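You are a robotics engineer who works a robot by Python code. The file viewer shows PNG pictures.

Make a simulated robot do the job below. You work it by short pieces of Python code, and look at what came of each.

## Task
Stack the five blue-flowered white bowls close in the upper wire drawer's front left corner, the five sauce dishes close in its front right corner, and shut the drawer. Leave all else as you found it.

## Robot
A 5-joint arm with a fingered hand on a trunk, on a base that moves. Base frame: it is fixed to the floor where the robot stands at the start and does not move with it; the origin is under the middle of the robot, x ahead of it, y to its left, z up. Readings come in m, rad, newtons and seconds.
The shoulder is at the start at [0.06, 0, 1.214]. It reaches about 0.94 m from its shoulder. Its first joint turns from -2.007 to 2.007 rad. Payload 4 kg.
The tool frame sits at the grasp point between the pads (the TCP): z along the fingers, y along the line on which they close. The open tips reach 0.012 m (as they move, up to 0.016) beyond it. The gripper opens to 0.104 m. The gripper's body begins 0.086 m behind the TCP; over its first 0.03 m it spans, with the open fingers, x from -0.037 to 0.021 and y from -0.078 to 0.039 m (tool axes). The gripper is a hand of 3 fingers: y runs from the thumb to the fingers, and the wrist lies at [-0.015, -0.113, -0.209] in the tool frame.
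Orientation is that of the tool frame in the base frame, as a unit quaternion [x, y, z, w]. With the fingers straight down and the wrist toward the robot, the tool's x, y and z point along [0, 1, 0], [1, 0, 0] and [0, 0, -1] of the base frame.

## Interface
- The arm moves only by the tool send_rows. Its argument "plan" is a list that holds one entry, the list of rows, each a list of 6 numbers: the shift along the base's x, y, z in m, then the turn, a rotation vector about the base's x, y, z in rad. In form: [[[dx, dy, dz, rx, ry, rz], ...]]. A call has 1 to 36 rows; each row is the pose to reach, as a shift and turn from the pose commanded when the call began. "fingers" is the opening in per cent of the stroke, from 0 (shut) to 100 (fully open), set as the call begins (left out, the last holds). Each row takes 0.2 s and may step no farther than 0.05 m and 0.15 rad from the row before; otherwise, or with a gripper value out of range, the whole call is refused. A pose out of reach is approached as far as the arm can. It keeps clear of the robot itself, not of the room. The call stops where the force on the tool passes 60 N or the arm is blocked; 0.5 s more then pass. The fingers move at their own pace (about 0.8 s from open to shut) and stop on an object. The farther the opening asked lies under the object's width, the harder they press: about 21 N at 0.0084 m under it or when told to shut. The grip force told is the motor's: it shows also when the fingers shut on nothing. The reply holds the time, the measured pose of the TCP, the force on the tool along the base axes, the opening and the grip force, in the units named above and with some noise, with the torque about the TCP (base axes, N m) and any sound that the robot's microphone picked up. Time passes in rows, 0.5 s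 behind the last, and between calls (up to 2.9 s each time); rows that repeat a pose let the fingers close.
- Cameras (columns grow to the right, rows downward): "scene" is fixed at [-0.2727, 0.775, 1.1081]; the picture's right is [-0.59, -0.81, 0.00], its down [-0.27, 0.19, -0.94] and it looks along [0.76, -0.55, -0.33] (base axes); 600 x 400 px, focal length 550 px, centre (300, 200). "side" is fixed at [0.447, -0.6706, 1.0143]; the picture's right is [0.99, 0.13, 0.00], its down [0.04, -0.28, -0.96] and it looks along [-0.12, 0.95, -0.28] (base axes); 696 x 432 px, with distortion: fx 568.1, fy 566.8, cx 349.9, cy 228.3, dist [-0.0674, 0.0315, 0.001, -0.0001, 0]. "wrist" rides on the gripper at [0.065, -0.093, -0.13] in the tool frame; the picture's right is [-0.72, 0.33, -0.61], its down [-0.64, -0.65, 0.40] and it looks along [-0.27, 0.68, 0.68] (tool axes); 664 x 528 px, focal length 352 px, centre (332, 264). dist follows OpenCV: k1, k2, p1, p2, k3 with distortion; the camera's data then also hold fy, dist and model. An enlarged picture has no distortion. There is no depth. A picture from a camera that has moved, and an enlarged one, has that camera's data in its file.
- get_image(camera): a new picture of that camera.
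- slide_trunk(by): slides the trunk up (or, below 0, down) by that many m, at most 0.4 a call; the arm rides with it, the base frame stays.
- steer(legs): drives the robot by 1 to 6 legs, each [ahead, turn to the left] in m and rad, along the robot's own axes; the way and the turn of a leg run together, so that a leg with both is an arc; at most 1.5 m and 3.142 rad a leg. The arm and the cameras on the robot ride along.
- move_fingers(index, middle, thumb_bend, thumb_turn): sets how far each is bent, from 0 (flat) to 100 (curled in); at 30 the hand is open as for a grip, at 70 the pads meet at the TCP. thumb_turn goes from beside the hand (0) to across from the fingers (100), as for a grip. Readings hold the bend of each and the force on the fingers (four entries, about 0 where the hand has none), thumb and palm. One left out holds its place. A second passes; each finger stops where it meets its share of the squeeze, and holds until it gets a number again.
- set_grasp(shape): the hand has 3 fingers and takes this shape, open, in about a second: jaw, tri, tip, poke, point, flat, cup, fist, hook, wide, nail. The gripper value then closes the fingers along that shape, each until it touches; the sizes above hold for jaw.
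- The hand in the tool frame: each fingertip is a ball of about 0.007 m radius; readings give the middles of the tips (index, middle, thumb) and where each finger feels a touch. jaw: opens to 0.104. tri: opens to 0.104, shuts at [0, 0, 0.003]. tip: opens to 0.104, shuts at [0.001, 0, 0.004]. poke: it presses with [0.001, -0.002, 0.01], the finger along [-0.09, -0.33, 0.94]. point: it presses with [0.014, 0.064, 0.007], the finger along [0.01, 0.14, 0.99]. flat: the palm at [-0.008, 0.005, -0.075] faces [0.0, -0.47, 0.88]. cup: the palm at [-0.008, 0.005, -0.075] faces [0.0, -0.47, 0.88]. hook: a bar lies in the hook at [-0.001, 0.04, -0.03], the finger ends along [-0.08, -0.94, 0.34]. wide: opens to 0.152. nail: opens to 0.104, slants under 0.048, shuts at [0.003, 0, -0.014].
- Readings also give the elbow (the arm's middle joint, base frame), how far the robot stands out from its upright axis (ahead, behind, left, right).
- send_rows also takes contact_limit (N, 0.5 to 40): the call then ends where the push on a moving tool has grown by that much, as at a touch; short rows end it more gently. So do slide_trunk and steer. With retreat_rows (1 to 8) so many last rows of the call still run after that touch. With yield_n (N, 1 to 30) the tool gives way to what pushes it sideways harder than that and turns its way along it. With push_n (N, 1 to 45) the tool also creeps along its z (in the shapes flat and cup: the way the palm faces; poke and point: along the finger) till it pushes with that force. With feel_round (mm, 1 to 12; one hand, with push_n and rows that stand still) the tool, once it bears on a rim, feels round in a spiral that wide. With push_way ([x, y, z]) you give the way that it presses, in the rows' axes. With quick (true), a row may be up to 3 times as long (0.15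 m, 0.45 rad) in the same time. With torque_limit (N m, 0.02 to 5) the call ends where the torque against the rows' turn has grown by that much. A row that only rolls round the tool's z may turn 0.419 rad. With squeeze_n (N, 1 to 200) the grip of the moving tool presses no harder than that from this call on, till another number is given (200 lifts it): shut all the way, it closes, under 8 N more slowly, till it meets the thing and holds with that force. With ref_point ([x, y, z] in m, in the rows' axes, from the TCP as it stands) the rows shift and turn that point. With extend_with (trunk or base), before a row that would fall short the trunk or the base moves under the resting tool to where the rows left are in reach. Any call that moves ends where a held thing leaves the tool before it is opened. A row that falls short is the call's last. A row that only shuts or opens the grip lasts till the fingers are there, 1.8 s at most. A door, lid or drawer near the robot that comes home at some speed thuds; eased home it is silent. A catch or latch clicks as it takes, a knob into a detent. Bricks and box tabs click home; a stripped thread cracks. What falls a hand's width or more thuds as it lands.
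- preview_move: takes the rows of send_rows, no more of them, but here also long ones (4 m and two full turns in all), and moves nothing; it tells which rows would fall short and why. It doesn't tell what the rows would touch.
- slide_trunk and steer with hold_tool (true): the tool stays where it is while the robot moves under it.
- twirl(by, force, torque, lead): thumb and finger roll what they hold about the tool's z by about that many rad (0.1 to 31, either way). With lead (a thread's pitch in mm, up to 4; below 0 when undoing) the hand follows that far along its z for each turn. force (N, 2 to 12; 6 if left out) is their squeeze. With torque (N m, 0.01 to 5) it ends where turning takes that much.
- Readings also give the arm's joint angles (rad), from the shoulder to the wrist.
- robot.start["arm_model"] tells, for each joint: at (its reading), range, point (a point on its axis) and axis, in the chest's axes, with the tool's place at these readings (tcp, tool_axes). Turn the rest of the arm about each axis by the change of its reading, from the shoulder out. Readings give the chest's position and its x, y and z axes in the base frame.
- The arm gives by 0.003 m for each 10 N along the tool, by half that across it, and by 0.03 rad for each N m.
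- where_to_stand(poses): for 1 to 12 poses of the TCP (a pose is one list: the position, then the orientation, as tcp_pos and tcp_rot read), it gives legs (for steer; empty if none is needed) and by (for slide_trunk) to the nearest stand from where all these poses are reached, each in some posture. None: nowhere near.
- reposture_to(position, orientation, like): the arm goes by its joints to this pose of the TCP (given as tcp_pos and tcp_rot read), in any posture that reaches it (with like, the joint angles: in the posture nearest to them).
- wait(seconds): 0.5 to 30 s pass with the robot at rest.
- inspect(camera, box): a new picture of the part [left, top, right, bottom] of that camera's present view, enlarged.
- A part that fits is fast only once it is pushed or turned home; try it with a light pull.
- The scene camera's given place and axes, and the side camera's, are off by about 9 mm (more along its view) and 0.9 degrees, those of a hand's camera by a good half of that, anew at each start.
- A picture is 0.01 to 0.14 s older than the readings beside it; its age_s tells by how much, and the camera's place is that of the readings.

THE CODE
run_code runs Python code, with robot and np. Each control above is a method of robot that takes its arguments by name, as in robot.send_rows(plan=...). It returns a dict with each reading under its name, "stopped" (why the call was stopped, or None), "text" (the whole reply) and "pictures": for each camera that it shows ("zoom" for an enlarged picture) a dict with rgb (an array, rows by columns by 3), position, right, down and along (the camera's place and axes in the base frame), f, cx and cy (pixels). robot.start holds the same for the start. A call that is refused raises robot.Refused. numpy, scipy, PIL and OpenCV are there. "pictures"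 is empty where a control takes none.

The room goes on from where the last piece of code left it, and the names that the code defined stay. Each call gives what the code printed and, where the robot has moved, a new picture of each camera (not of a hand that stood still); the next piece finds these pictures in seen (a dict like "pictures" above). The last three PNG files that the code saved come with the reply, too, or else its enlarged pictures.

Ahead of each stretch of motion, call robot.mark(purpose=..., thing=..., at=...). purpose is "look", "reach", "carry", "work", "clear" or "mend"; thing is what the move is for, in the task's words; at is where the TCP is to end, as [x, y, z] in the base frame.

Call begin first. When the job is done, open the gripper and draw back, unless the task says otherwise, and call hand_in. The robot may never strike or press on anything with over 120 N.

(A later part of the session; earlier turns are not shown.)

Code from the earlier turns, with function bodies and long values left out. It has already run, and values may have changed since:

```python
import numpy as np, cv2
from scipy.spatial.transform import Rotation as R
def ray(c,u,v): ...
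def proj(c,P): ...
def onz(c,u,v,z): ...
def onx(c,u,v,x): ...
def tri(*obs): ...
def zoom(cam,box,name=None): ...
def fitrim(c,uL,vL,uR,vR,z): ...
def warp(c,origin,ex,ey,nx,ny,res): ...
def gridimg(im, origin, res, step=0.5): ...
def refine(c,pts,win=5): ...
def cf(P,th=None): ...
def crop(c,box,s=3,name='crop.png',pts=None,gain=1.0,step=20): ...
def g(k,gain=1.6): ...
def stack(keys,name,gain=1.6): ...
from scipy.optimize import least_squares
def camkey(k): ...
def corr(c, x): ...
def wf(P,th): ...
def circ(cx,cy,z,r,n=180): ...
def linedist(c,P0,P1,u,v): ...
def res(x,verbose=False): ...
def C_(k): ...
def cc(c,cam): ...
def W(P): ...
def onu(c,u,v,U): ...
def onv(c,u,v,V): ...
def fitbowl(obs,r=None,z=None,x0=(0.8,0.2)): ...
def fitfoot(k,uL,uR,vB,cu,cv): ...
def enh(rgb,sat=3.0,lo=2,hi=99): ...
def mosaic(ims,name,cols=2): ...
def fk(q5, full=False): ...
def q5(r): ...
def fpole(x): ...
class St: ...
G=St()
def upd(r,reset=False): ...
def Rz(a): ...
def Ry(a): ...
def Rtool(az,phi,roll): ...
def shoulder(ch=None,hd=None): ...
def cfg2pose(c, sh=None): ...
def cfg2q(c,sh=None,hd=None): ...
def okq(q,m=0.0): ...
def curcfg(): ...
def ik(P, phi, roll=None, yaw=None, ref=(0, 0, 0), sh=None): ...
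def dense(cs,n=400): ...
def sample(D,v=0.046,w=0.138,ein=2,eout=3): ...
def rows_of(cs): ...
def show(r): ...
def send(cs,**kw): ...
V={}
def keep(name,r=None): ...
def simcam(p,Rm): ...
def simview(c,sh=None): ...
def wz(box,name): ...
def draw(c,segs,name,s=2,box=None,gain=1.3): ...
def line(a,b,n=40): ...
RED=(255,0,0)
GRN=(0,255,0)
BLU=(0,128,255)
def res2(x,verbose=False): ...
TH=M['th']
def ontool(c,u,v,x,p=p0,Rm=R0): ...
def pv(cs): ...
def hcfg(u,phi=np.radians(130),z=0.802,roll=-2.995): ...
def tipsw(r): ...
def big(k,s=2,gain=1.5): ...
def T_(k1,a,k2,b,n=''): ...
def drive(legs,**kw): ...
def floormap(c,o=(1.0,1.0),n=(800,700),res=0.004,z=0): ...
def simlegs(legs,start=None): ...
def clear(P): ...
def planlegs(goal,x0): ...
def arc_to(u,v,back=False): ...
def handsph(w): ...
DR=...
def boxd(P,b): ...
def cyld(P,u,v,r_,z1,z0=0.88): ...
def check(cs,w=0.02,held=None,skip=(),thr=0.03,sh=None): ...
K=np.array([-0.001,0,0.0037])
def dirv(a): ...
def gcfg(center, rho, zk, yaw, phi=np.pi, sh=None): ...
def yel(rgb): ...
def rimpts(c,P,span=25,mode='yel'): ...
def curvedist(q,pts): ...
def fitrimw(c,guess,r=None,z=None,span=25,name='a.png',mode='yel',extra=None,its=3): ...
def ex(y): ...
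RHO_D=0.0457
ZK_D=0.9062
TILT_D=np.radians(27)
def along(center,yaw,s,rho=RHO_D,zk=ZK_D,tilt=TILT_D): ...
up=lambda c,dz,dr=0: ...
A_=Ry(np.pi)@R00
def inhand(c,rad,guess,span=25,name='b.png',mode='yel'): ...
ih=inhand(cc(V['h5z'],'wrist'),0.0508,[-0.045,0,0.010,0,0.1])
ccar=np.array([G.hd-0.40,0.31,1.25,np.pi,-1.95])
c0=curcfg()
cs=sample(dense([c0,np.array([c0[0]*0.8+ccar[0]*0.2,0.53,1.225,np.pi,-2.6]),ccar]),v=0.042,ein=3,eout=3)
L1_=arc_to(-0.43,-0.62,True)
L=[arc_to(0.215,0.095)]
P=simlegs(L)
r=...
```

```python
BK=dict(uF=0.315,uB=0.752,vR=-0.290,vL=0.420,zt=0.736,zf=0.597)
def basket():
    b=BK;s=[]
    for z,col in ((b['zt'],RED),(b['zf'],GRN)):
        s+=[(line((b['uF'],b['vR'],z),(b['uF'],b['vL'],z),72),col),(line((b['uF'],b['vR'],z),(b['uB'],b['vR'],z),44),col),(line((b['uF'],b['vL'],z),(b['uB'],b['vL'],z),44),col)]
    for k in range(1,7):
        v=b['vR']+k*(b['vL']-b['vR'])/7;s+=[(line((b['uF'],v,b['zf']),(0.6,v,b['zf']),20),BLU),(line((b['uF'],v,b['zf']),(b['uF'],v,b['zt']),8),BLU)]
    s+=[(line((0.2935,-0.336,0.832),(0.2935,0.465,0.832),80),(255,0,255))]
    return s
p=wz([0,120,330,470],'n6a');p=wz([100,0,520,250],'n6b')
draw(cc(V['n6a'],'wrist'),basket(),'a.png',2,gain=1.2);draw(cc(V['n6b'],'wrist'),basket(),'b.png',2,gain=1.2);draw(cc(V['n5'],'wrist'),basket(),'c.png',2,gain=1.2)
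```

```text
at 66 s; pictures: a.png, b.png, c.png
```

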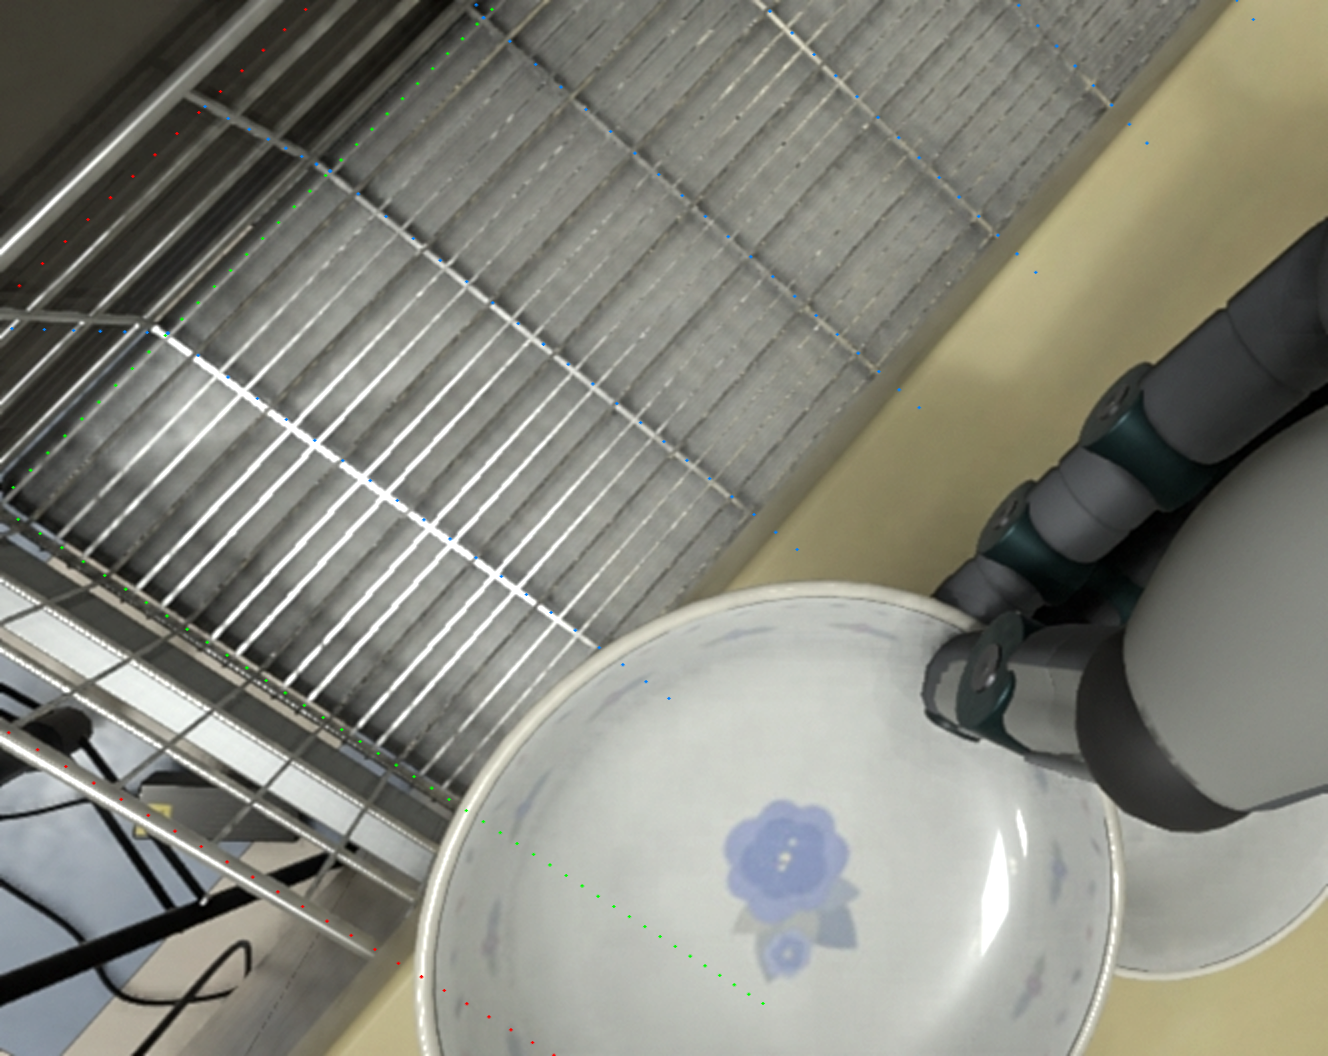

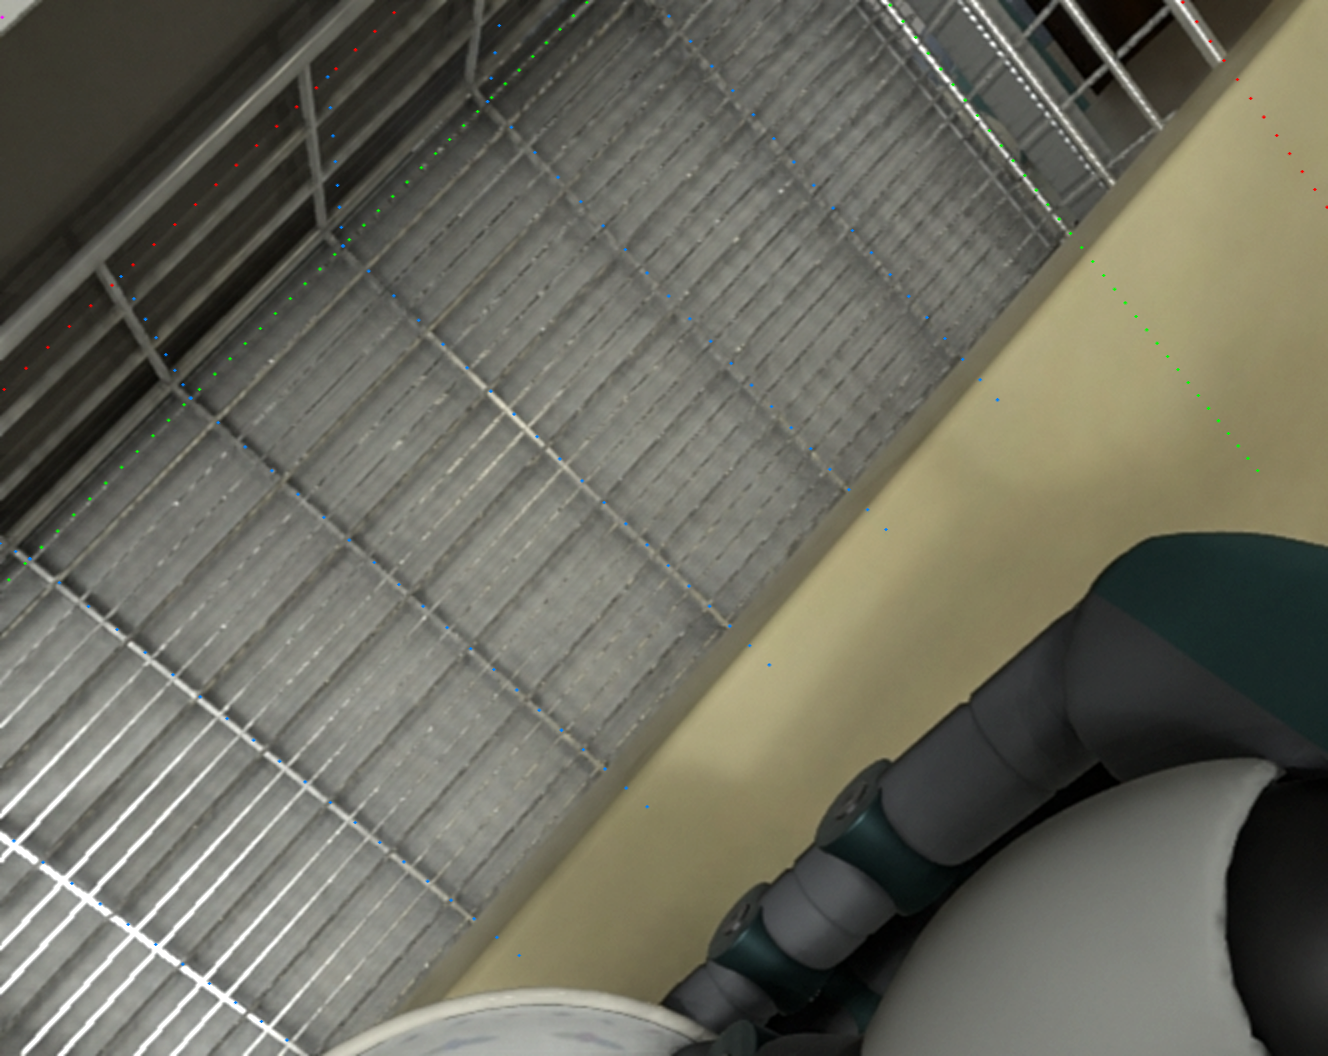

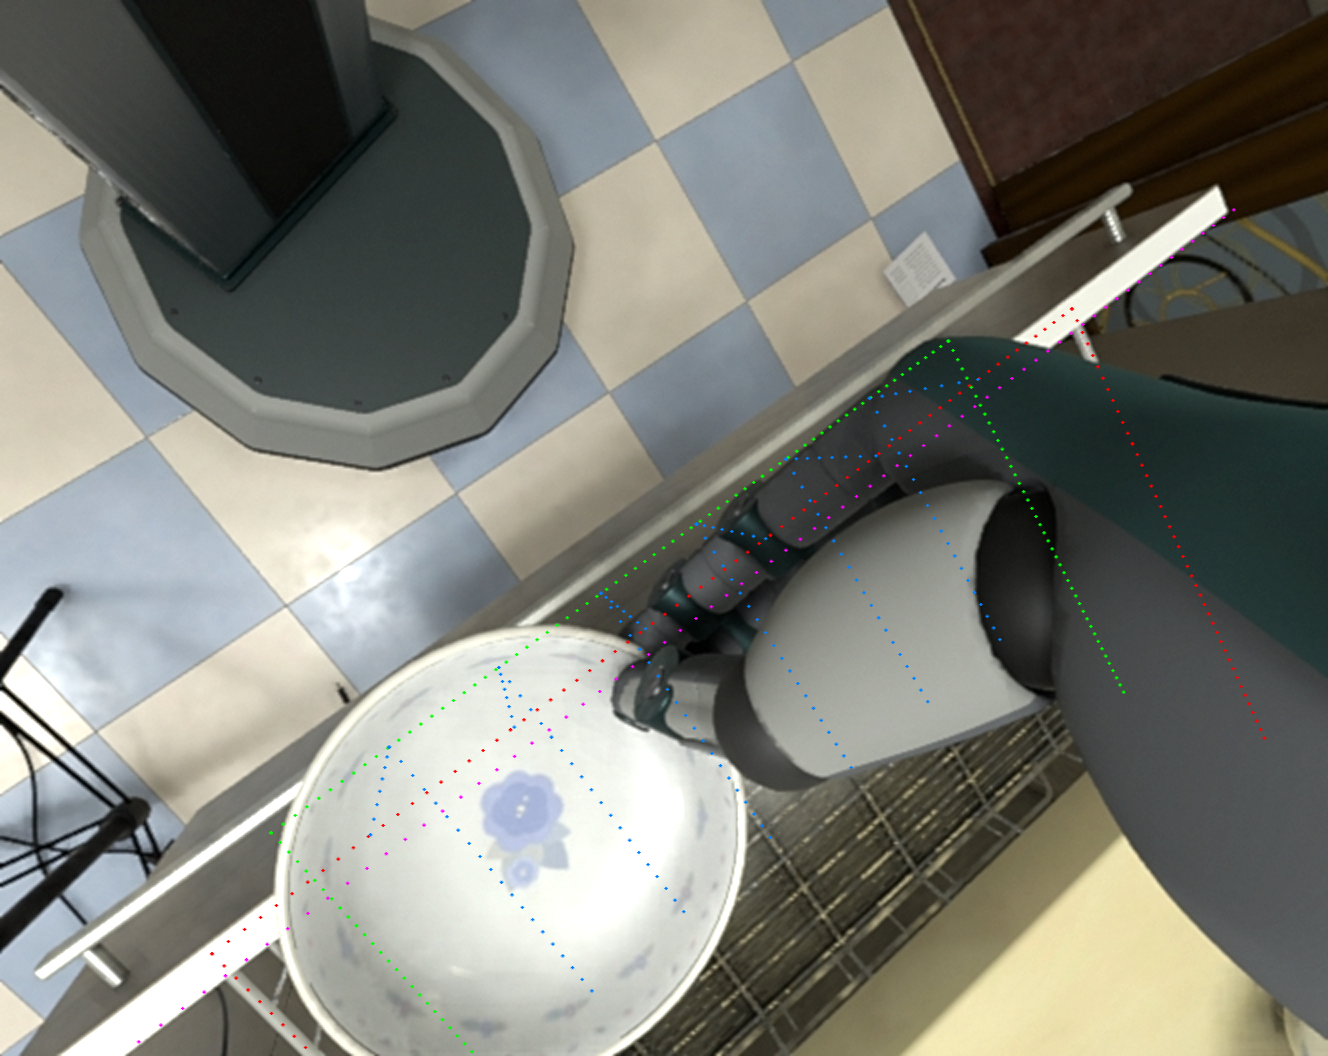

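```python
cw=cc(V['n6a'],'wrist');print(cf(onz(cw,175/2,92/2,0.736)),cf(onz(cw,148/2,324/2,0.597)),cf(onz(cw,318/2,165/2,0.597)))
cw=cc(V['n6b'],'wrist');print(cf(onz(cw,92/2,258/2,0.736)),cf(onz(cw,298/2,54/2,0.736)),cf(onz(cw,170/2,380/2,0.597)))
BK['uF']=0.305;DR['front']=(0.301,0.3087,-0.29,0.42,0.59,0.74)
ih=inhand(cc(V['n6'],'wrist'),0.0508,ih,span=8,name=None)
def heldsph(ih,kind):
    Rh=R.from_rotvec([ih[3],ih[4],0]).as_matrix();S=[]
    prof=[(0.0496,0,0.0012),(0.0445,-0.011,0.002),(0.028,-0.025,0.0015)] if kind=='d' else [(0.0542,0,0.0015),(0.046,-0.02,0.002),(0.034,-0.037,0.002),(0.0215,-0.0525,0.0015)]
    for rr,z,s in prof:
        Q=circ(0,0,z,rr,24)@Rh.T+ih[:3];S.append(np.hstack([K+Q@A_,np.full((24,1),s)]))
    return np.vstack(S)
def pcfg(ih,P,yaw,phi=np.pi): return ik(W(P),phi,yaw=yaw+TH,ref=K+ih[:3]@A_)
def tilt_of(ih,c):
    n=cfg2pose(c)[1]@A_.T@R.from_rotvec([ih[3],ih[4],0]).as_matrix()[:,2];return np.degrees(np.arccos(n[2])),cf(n)
TD=np.array([0.367,-0.228]);YR=np.radians(62)
for ph in (176,178,180,182,184,186):
    c=pcfg(ih,[*TD,0.628],YR,np.radians(ph));print(ph,tilt_of(ih,c),c,check([c],0.0,heldsph(ih,'d')))
```

```text
[ 0.3059 -0.0896  0.736 ] [ 0.3068 -0.1904  0.597 ] [ 0.3097 -0.0885  0.597 ]
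[0.3053 0.0123 0.736 ] [0.3039 0.1138 0.736 ] [0.304  0.0141 0.597 ]
in hand: centre [-0.0471 -0.0033  0.0107] tilt x,y deg [-2.0487  4.1278] n 48 inl 48 med 0.21
176 (np.float64(8.291583234838141), array([-0.032 ,  0.1406,  0.9895])) [-0.6527  0.2776  0.8525  3.0718 -2.1358] {'panel': (0.0119, 0, 23), 'front': (0.0075, 0, 33), 'right': (0.0077, 0, 39), 'floor': (-0.0023, 0, 76)}
178 (np.float64(6.402768934248126), array([-0.0149,  0.1105,  0.9938])) [-0.6527  0.2855  0.8542  3.1067 -2.1358] {'panel': (0.0146, 0, 23), 'front': (0.0075, 0, 33), 'right': (0.0075, 0, 39), 'floor': (-0.0015, 0, 75)}
180 (np.float64(4.608242263913301), array([0.0022, 0.0803, 0.9968])) [-0.6527  0.2934  0.8556  3.1416 -2.1358] {'panel': (0.0174, 0, 23), 'front': (0.0075, 0, 33), 'right': (0.0074, 0, 39), 'floor': (-0.0007, 0, 75)}
182 (np.float64(3.077613352446346), array([0.0195, 0.05  , 0.9986])) [-0.6527  0.3013  0.8567  3.1765 -2.1358] {'panel': (0.0202, 0, 23), 'front': (0.0075, 0, 33), 'right': (0.0073, 0, 39), 'floor': (0.0, 0, 73)}
184 (np.float64(2.3880699796140417), array([0.0367, 0.0197, 0.9991])) [-0.6527  0.3093  0.8576  3.2114 -2.1358] {'panel': (0.0228, 0, 33), 'front': (0.0076, 0, 33), 'right': (0.0072, 0, 39), 'floor': (0.0004, 0, 95)}
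186 (np.float64(3.151098496055057), array([ 0.0539, -0.0106,  0.9985])) [-0.6527  0.3174  0.8582  3.2463 -2.1358] {'panel': (0.0228, 0, 33), 'front': (0.0076, 0, 33), 'right': (0.0072, 0, 39), 'floor': (-0.0, 0, 92)}
at 66 s; pictures: none, as the robot has not moved
```

```python
ITEMS=dict(A=(0.748,0.337,0.056,0.943),B=(0.718,0.212,0.056,0.943),C=(0.639,-0.043,0.056,0.943),D=(0.659,-0.24,0.056,0.943),F=(0.62,0.667,0.056,0.943),G=(0.722,0.839,0.056,0.943),H=(0.778,0.649,0.056,0.943),
 red=(0.886,0.285,0.058,0.95),fu=(0.908,0.072,0.058,0.95),d1=(0.716,0.482,0.051,0.915),d2=(0.845,-0.062,0.051,0.915),d3=(0.911,-0.198,0.051,0.915),d4=(0.98,-0.072,0.051,0.915),charger=(0.61,0.355,0.04,0.915))
PHD=np.radians(183)
way=[curcfg(),pcfg(ih,[0.42,-0.213,0.975],np.radians(68),np.radians(181)),pcfg(ih,[0.385,-0.215,0.84],YR,np.radians(182)),pcfg(ih,[0.374,-0.221,0.73],YR,PHD),pcfg(ih,[*TD,0.650],YR,PHD)]
D_=dense(way);cs=sample(D_,v=0.04,ein=2,eout=3);print(len(cs),check(D_[::4],0.0,heldsph(ih,'d')),all(okq(cfg2q(c)) for c in cs))
t=robot.preview_move(plan=[rows_of(cs)])['text'];print(t)
if t.startswith('every'):
    r=send(cs);keep('q5',r);print(r['finger forces'])
    p=zoom('side',[340,310,540,432],'sdq');p=wz([0,130,400,528],'q5z')
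    draw(cc(V['q5'],'wrist'),basket(),'a.png',2,gain=1.2)
```

```text
15 {'front': (0.0079, 99, 33), 'right': (0.0076, 99, 39), 'panel': (0.022, 99, 23), 'floor': (0.0261, 99, 96)} True
every row is in reach
fingertips at the last pose, as now bent (base frame): [[0.424, -0.016, 0.639], [0.439, -0.016, 0.64], [0.429, -0.024, 0.647]]
t 69.6 stopped None tcp(uvz) [ 0.387  -0.1815  0.6418] F [-0.5885 -0.6194 -1.5   ] T [0.02, 0.0, 0.0] w 0.0002 grip 21.3 q [ 1.084  1.407  1.941 -0.152 -2.138]
  | touch: [[0.0029, 0.0001, 0.0042], [-0.0094, -0.0003, 0.003], [-0.0006, -0.0031, 0.0016]]
  | joints allow a turn about the tool's z of: [0.0, 0.0]
  err [ 0.0004  0.0009 -0.0021] [-0.0003  0.0006  0.0034]
[12.2, 5.2, 0.0, 0.0, 17.0, 0.0]
at 70 s; pictures: scene, wrist, side, a.png
```

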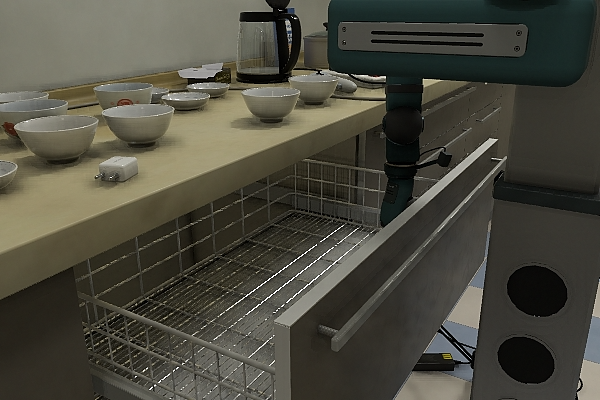

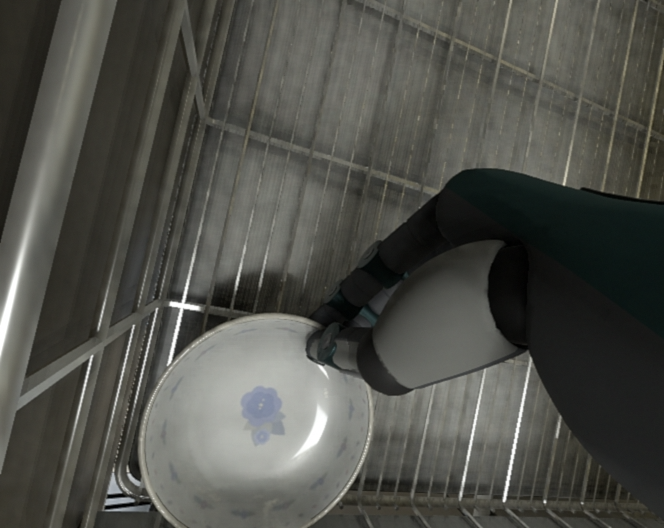

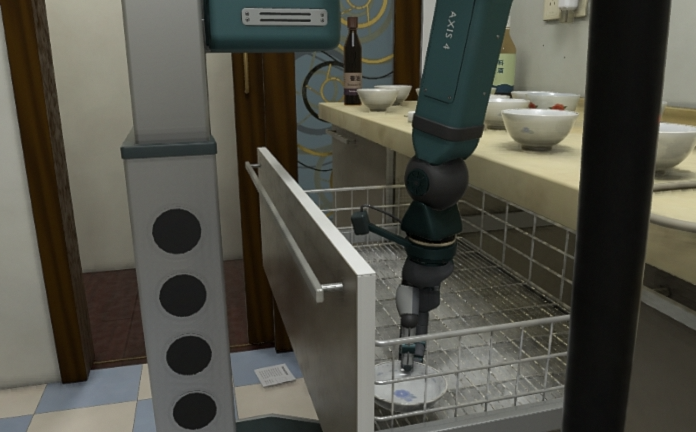

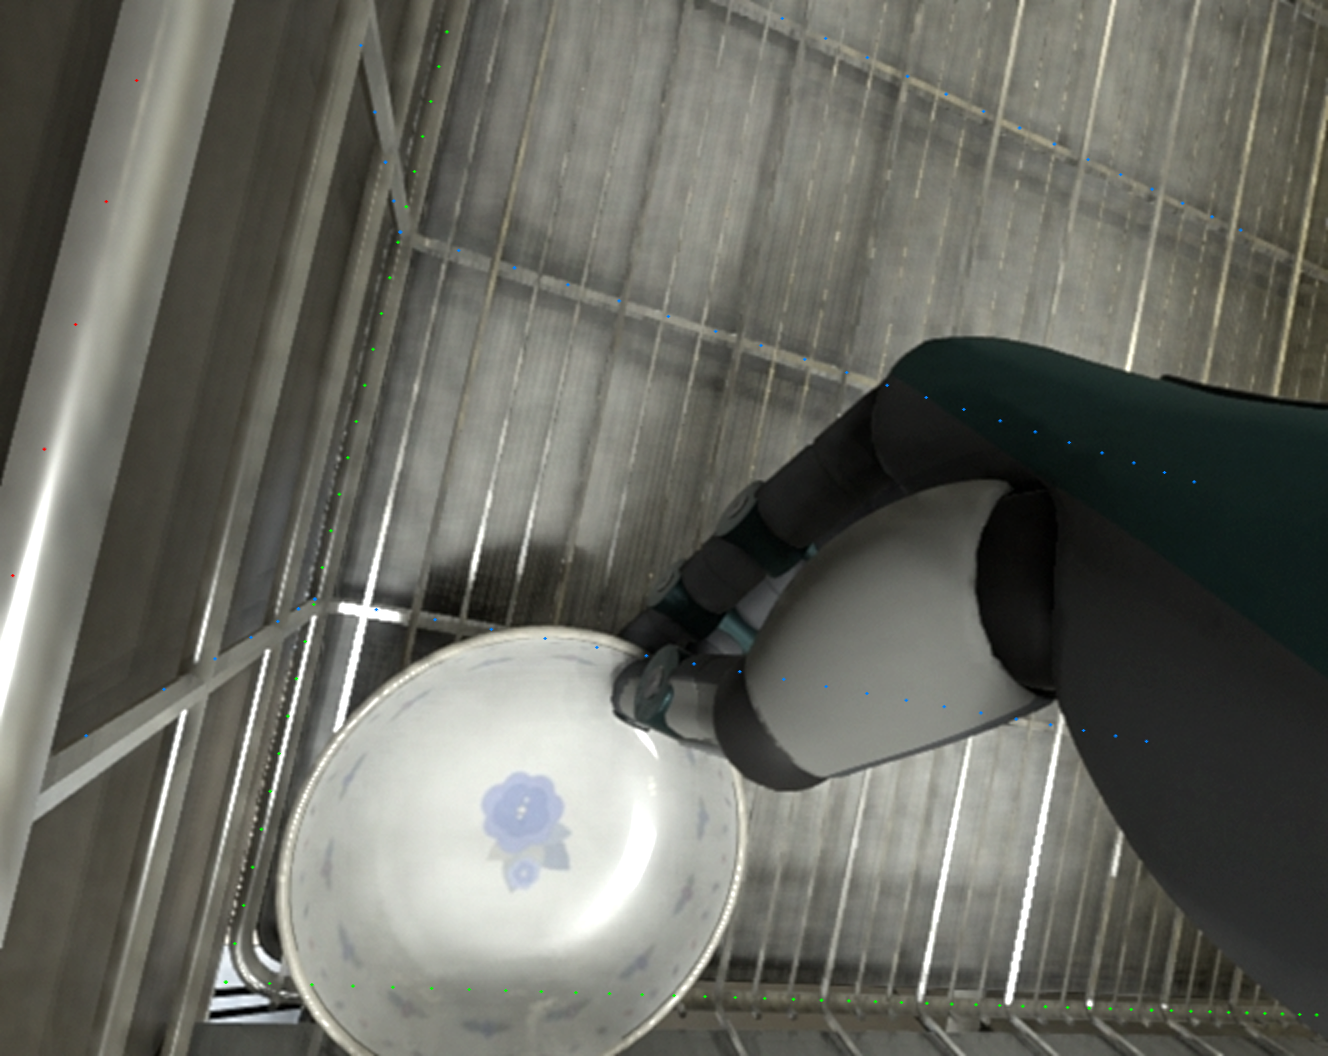

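```python
r=send([pcfg(ih,[*TD,z],YR,PHD) for z in (0.643,0.636,0.631,0.627,0.624,0.621)],contact_limit=2.0)
def heldc(ih): return cf(G.p+G.R@(K+ih[:3]@A_))
print(r['finger forces'],heldc(ih));keep('q5b',r)
ih2=inhand(cc(V['q5b'],'wrist'),0.0508,ih,span=8,name='b.png',mode='lum');print(heldc(ih2))
p=zoom('side',[350,330,490,432],'sdq')
```

```text
t 71.4 stopped stopped in row 6: the force on the tool changed by as much as was asked; the commanded pose now lies on the row's line, as far along as the tool got tcp(uvz) [ 0.3876 -0.1834  0.6215] F [-0.1701 -0.1451  0.2   ] T [0.03, 0.01, -0.01] w 0.0002 grip 20.9 q [ 1.08   1.468  1.878 -0.152 -2.135]
  | touch: [[0.0026, 0.0003, 0.005], [-0.0107, -0.0013, 0.0031], [-0.0006, -0.0034, 0.002]]
  | joints allow a turn about the tool's z of: [0.0, 0.0]
  | stopped in row 6: the force on the tool changed by as much as was asked; the commanded pose now lies on the row's line, as far along as the tool got
  err [ 0.0017 -0.0006  0.0066] [-0.0003 -0.0001  0.0015]
[12.1, 5.2, 0.0, 0.0, 17.5, 0.0] [ 0.3684 -0.2293  0.6276]
in hand: centre [-0.0453 -0.0022  0.0123] tilt x,y deg [-2.5014  9.6377] n 85 inl 75 med 0.28
[ 0.3684 -0.2273  0.6294]
at 71 s; pictures: scene, wrist, side, b.png
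```

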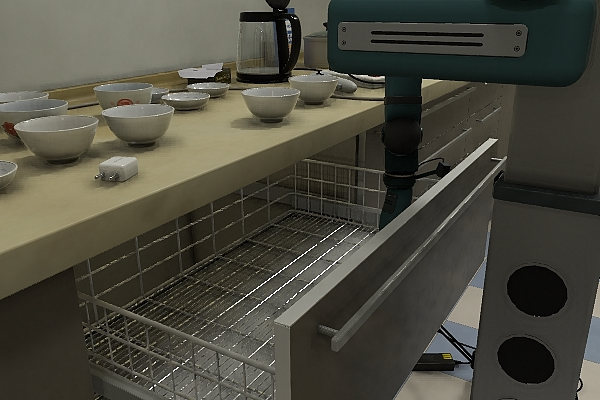

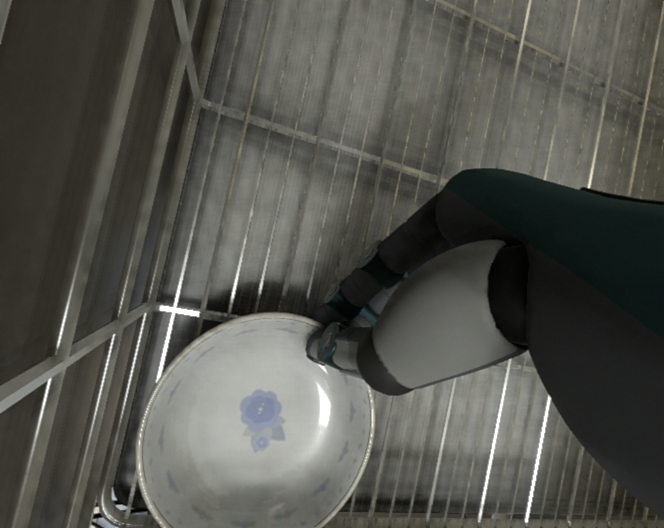

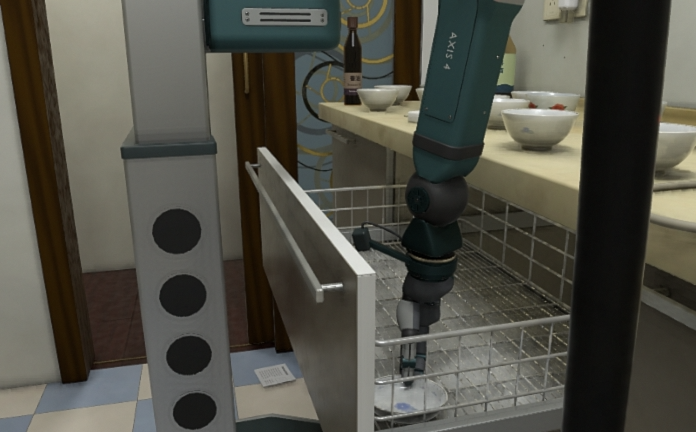

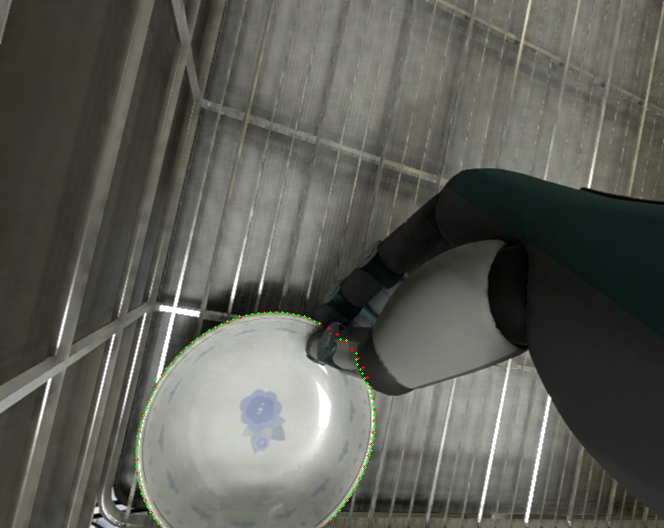

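```python
def kpos(): return cf(G.p+G.R@K)
def kcfg(P,yaw,phi): return ik(W(P),phi,yaw=yaw+TH,ref=K)
robot.mark(purpose='clear',thing='first sauce dish',at=[float(x) for x in G.p+[0,0,0.03]])
k0=kpos();k1=k0+[0,0,0.0025]+0.001*dirv(YR)
r=send([kcfg(k0*.5+k1*.5,YR,PHD),kcfg(k1,YR,PHD)],fingers=14);print(r['finger forces'],cf(tipsw(r)))
keep('s1',r)
x=fitrimw(cc(V['s1'],'wrist'),[0.368,-0.228,0.0508,0.626],r=0.0508,span=12,mode='lum',name='a.png')
p=zoom('side',[350,330,490,432],'sdq');draw(C_('sdq'),[(W(circ(x[0],x[1],x[3],x[2],60)),RED)],'b.png',1)
```

```text
t 72.3 stopped None tcp(uvz) [ 0.3886 -0.1835  0.6242] F [-0.7476 -0.2261  0.2   ] T [-0.01, 0.0, -0.03] w 0.0143 grip 0.2 q [ 1.077  1.457  1.888 -0.152 -2.131]
  | joints allow a turn about the tool's z of: [0.0, 0.0]
  err [ 0.0009 -0.0007  0.0002] [-0.0001 -0.0002  0.0015]
[0.1, 0.1, 0.0, 0.0, 0.0, 0.1] [[ 0.3886 -0.1729  0.6134]
 [ 0.4022 -0.1805  0.6141]
 [ 0.3832 -0.1965  0.6312]]
rim [ 0.3689 -0.2273  0.0508  0.6261] n 87 inl 81 med 0.31
at 72 s; pictures: scene, wrist, side, a.png, b.png
```

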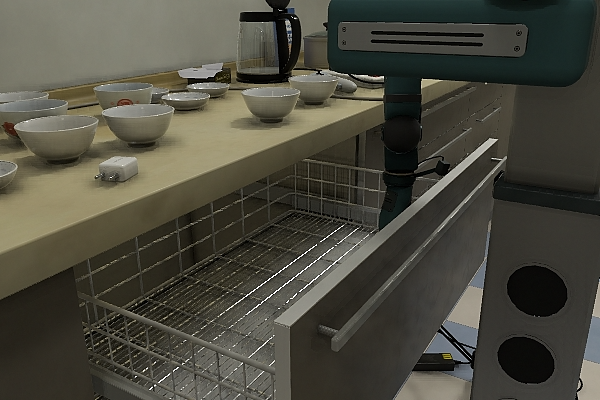

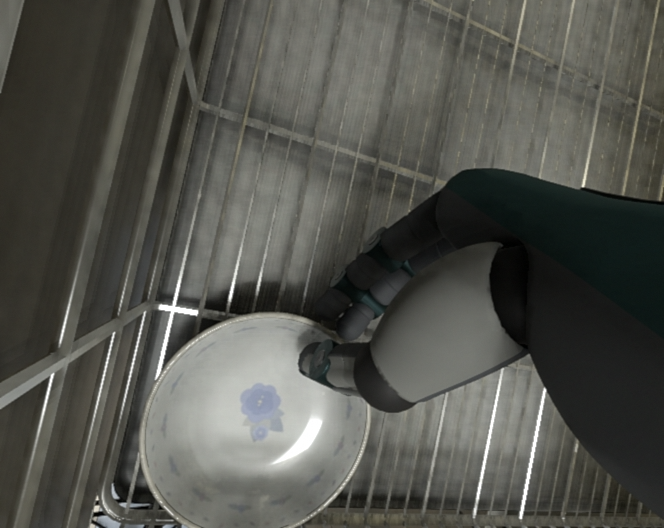

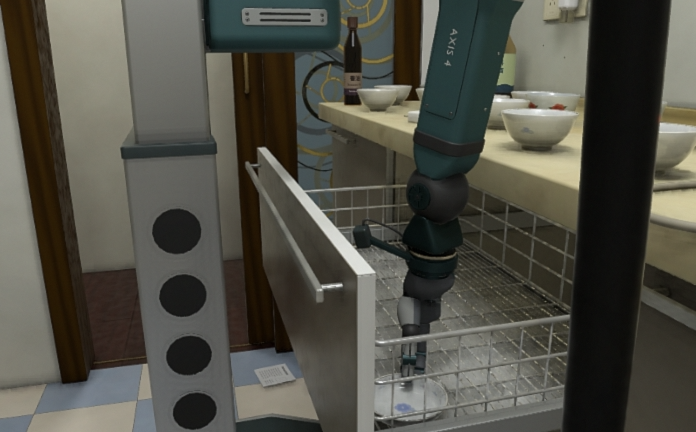

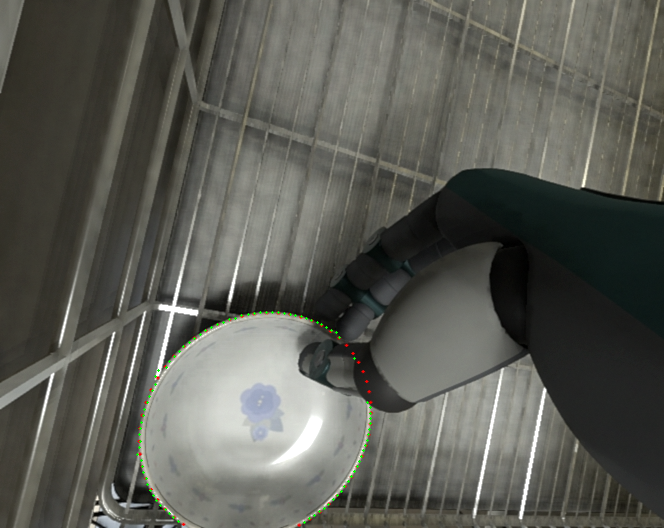

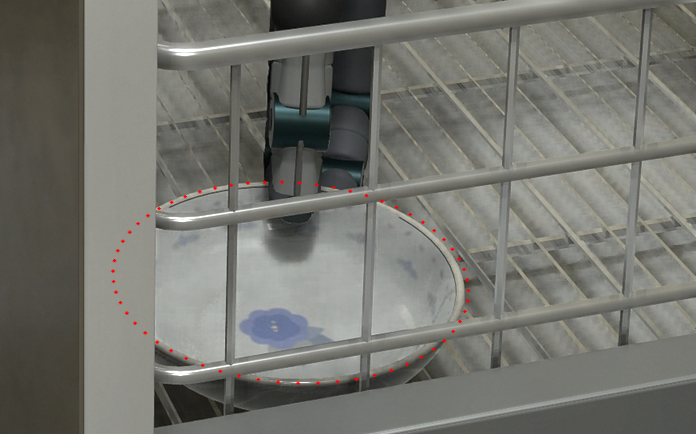

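```python
STD=[x.copy()]
def go(way,w=0.014,held=None,skip=(),v=0.046,ein=2,eout=3,minclear=0.004,run=True,**kw):
    D_=dense(way);cs=sample(D_,v=v,ein=ein,eout=eout);ck=check(D_[::4],w,held,skip);ok=all(okq(cfg2q(c)) for c in cs)
    print('rows',len(cs),'ok',ok,ck)
    if not ok or any(d[0]<minclear for d in ck.values()): print('NOT RUN');return None
    if not run: return cs
    return send(cs,**kw)
def exitway(yaw,phi,top):
    k=kpos();o=dirv(yaw)
    return [curcfg(),kcfg(k+0.012*o+[0,0,0.024],yaw,phi),kcfg(k+0.02*o+[0.004,0,0.12],yaw,phi)]+top
d2=(0.845,-0.062);yaw=np.radians(115)
robot.mark(purpose='reach',thing='second sauce dish',at=[float(a) for a in cfg2pose(along(d2,yaw,0))[0]])
pre=gcfg(d2,RHO_D+0.033,ZK_D+0.07,yaw)
way=exitway(YR,PHD,[kcfg([0.435,-0.15,0.89],np.radians(68),np.pi),kcfg([0.53,-0.105,0.99],np.radians(84),np.pi),kcfg([0.68,-0.04,1.0],np.radians(104),np.pi),pre])
r=go(way,skip=('floor',))
if r: keep('p2',r);p=wz([60,250,410,528],'p2z');x=fitrimw(cc(V['p2z'],'wrist'),[*d2,0.0508,0.9135],r=0.0508,span=30)
```

```text
rows 19 ok True {'panel': (0.0241, 0, 23)}
t 76.7 stopped None tcp(uvz) [0.807  0.0115 0.9815] F [-0.1562 -0.3683  0.6   ] T [0.0, 0.01, -0.02] w 0.0161 grip 0.1 q [ 0.115  0.742  1.606  0.791 -2.093]
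  | joints allow a turn about the tool's z of: [0.0, 0.0]
  err [-0.0029 -0.0006  0.0023] [ 0.0003 -0.0015  0.0016]
rim [ 0.8676 -0.0552  0.0508  0.9144] n 120 inl 120 med 0.23
at 77 s; pictures: scene, wrist, side, a.png
```

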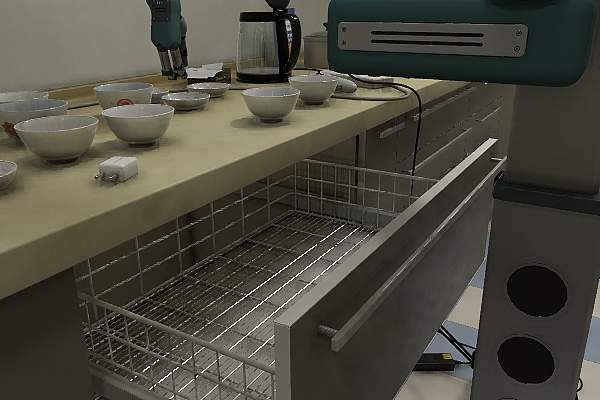

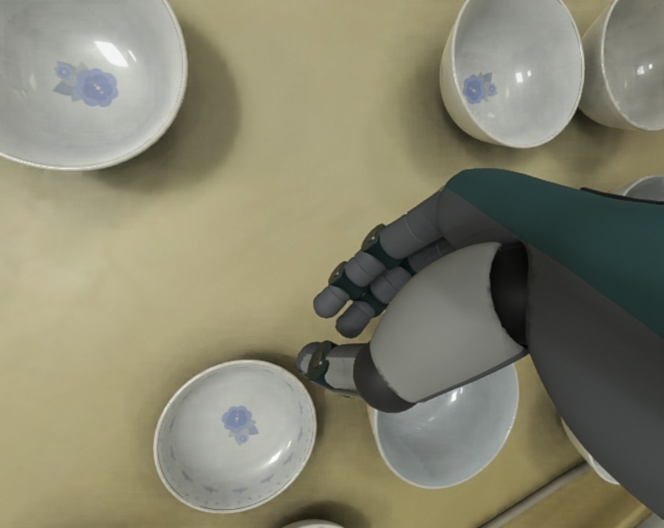

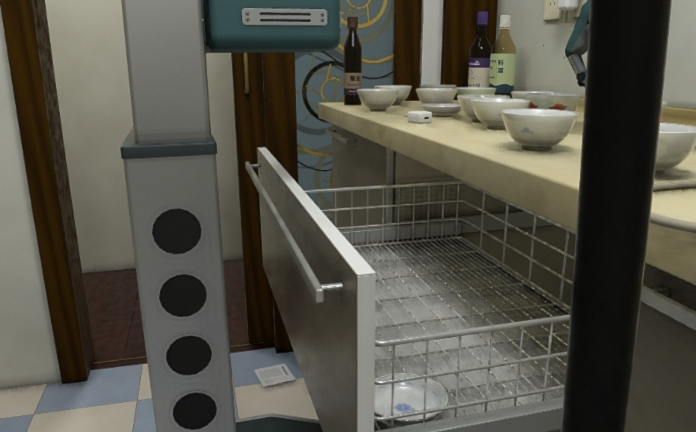

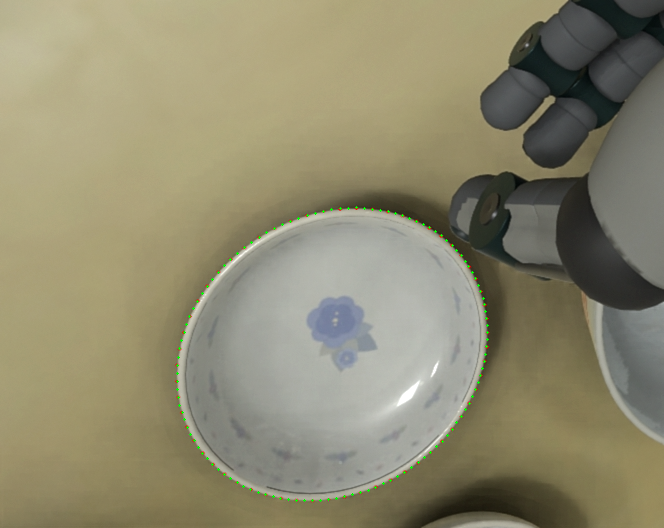

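```python
d2=tuple(x[:2]);ITEMS['d2']=(*d2,0.051,0.915)
cw=cc(V['p2'],'wrist')
xc=fitrimw(cw,[0.639,-0.043,0.0555,0.941],r=0.0555,span=12,name=None)
xb=fitrimw(cw,[0.718,0.212,0.0555,0.941],r=0.0555,span=8,name=None)
xf=fitrimw(cw,[0.908,0.072,0.057,0.946],z=0.946,span=12,name='b.png')
cw2=cc(V['v2b'],'wrist')
def fitpts(c,pts,g,r=None,z=None):
    pts=np.array(pts,float)
    s=least_squares(lambda y:np.concatenate([curvedist(proj(c,W(circ(y[0],y[1],y[3],y[2],720))),pts),[(y[2]-r)*1e5 if r else 0,(y[3]-z)*1e5 if z else 0]]),g,x_scale=0.001);print(s.x,np.round(s.fun[:-2],1));return s.x
fitpts(cw2,[(362,262),(400,229),(480,243),(560,295),(589,340),(540,365),(450,345),(385,300)],[0.86,-0.06,0.0508,0.9135],z=0.9135)
x3=fitpts(cw2,[(41,143),(75,120),(150,140),(230,195),(262,248),(220,266),(130,235),(65,185)],[0.92,-0.2,0.0508,0.9135],z=0.9135)
x4=fitpts(cw2,[(286,338),(315,318),(380,333),(445,370),(471,407),(430,423),(350,400),(305,368)],[1.0,-0.06,0.0508,0.9135],z=0.9135)
p=wz([520,0,664,140],'p2A')
```

```text
rim [ 0.6399 -0.0405  0.0555  0.9418] n 49 inl 49 med 0.22
rim [0.7192 0.2114 0.0555 0.9435] n 70 inl 64 med 0.23
rim [0.9076 0.0745 0.0568 0.946 ] n 73 inl 69 med 0.26
[ 0.8584 -0.059   0.0504  0.9135] [ 0.6 -0.4 -1.2  2.4 -1.3  1.4 -1.5  0.1]
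[ 0.9151 -0.1967  0.0507  0.9135] [ 0.6  0.1 -1.3  0.4  0.2  0.2 -1.2 -0.2]
[ 0.986  -0.0704  0.0508  0.9135] [ 1.5 -0.4 -1.  -0.8  0.7  0.7 -2.7 -0.9]
at 77 s; pictures: b.png
```

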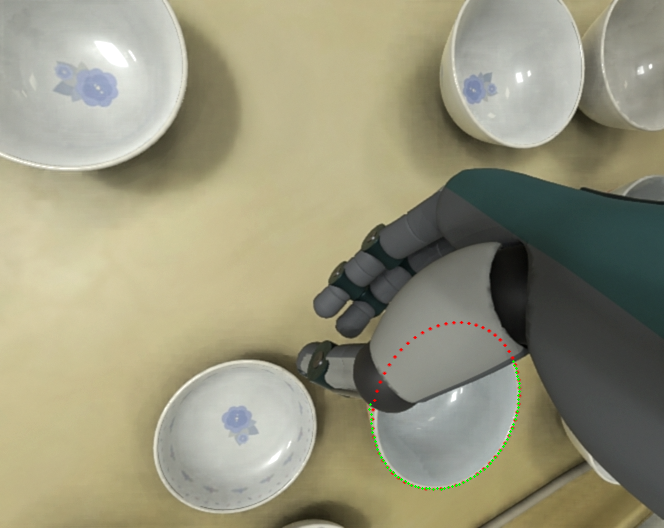

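```python
ITEMS.update(fu=(0.9076,0.0745,0.058,0.948),C=(0.64,-0.041,0.056,0.943),B=(0.719,0.2115,0.056,0.943),d3=(0.925,-0.194,0.051,0.915),d4=(0.997,-0.066,0.051,0.915))
ZK_D=0.9054
def along(center,yaw,s,kind='d'):
    rho,zk,t=(RHO_D,ZK_D,TILT_D) if kind=='d' else (RHO_B,ZK_B,TILT_B)
    return gcfg(center,rho+s*np.sin(t),zk+s*np.cos(t),yaw)
def resync(): G.cp=G.p.copy();G.cR=G.R.copy()
def grasp(name,center,yaw,kind='d',w=0.016,**kw):
    resync()
    D_=dense([curcfg(),along(center,yaw,0.04,kind),along(center,yaw,0.018,kind)]);cs=list(sample(D_,v=0.025,ein=1,eout=0))+[along(center,yaw,s,kind) for s in (0.008,0.002,0.0)]
    ck=check(list(D_[::8])+cs,w,skip=(name,));print(ck)
    assert all(okq(cfg2q(c)) for c in cs) and all(d[0]>(0.006 if k!='counter' else -0.001) for k,d in ck.items())
    r=send(cs,**kw);print('K',kpos(),'tips',cf(tipsw(r)).round(4).tolist(),r['finger forces']);return r
def pinch(center,yaw,kind='d',**kw):
    cg=along(center,yaw,0,kind);r=send([cg]*2,fingers=0,**kw);print(r['finger forces'],r['fingertips']);return r,cg
yaw=np.radians(128)
r=grasp('d2',d2,yaw,fingers=13)
if max(r['finger forces'])<1.5 and abs(kpos()[2]-ZK_D)<0.0016:
    r,cg=pinch(d2,yaw)
    if r['finger forces'][4]>5:
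        robot.mark(purpose='carry',thing='second sauce dish',at=[float(a) for a in W([0.39,-0.183,0.632])])
        r=send([up(cg,0.004),up(cg,0.016,-0.001),up(cg,0.036,-0.004),up(cg,0.055,-0.01)]);print(r['finger forces'])
        p=wz([120,280,420,528],'h2z');ih=inhand(cc(V['h2z'],'wrist'),0.0508,[-0.045,0,0.010,0,0.08]);p=zoom('scene',[130,40,250,120],'sct')
```

```text
{'counter': (0.0016, 56, 6)}
t 78.4 stopped None tcp(uvz) [ 0.8391 -0.018   0.907 ] F [0.5885 0.6194 0.2   ] T [-0.03, 0.01, -0.03] w 0.0127 grip 0.1 q [ 0.168  0.953  1.454  0.738 -2.37 ]
  | joints allow a turn about the tool's z of: [0.0, 0.0]
  err [ 0.0017  0.0008 -0.0014] [-0.0023  0.003  -0.0023]
K [ 0.8413 -0.0192  0.904 ] tips [[0.8287, -0.0147, 0.8955], [0.8427, -0.004, 0.8957], [0.8466, -0.0284, 0.9136]] [0.1, 0.0, 0.0, 0.0, 0.0, 0.1]
t 79.9 stopped None tcp(uvz) [ 0.8391 -0.018   0.907 ] F [-0.8146  0.1282 -1.2   ] T [0.03, 0.01, 0.0] w 0.0002 grip 21.2 q [ 0.168  0.951  1.456  0.738 -2.37 ]
  | mean force: [0.12, 0.02, 0.22]
  | touch: [[0.0093, -0.0036, 0.0036], [-0.0118, 0.0018, 0.0037], [0.0012, -0.0029, 0.0015]]
  | joints allow a turn about the tool's z of: [0.0, 0.0]
  err [ 0.0017  0.0008 -0.0014] [-0.002   0.0025 -0.0039]
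[10.4, 7.2, 0.0, 0.0, 18.6, 0.1] [[0.0114, 0.0017, 0.0018], [-0.0094, 0.006, 0.0027], [0.0005, -0.0073, 0.0017]]
t 81.2 stopped None tcp(uvz) [ 0.8294 -0.0191  0.9639] F [-0.5273  0.5495 -0.7   ] T [0.0, 0.07, 0.0] w 0.0003 grip 20.8 q [ 0.169  0.815  1.525  0.805 -2.372]
  | touch: [[0.0012, 0.0005, 0.0042], [-0.0079, 0.0002, 0.0026], [-0.0007, -0.0023, 0.0018]]
  | joints allow a turn about the tool's z of: [0.0, 0.0]
  err [ 0.0026 -0.0014  0.0005] [-0.0023  0.003  -0.0023]
[15.5, 5.0, 0.0, 0.0, 16.9, 0.0]
in hand: centre [-0.0422  0.0051  0.0097] tilt x,y deg [-11.114    2.9948] n 80 inl 80 med 0.15
at 81 s; pictures: scene, wrist, side, b.png
```

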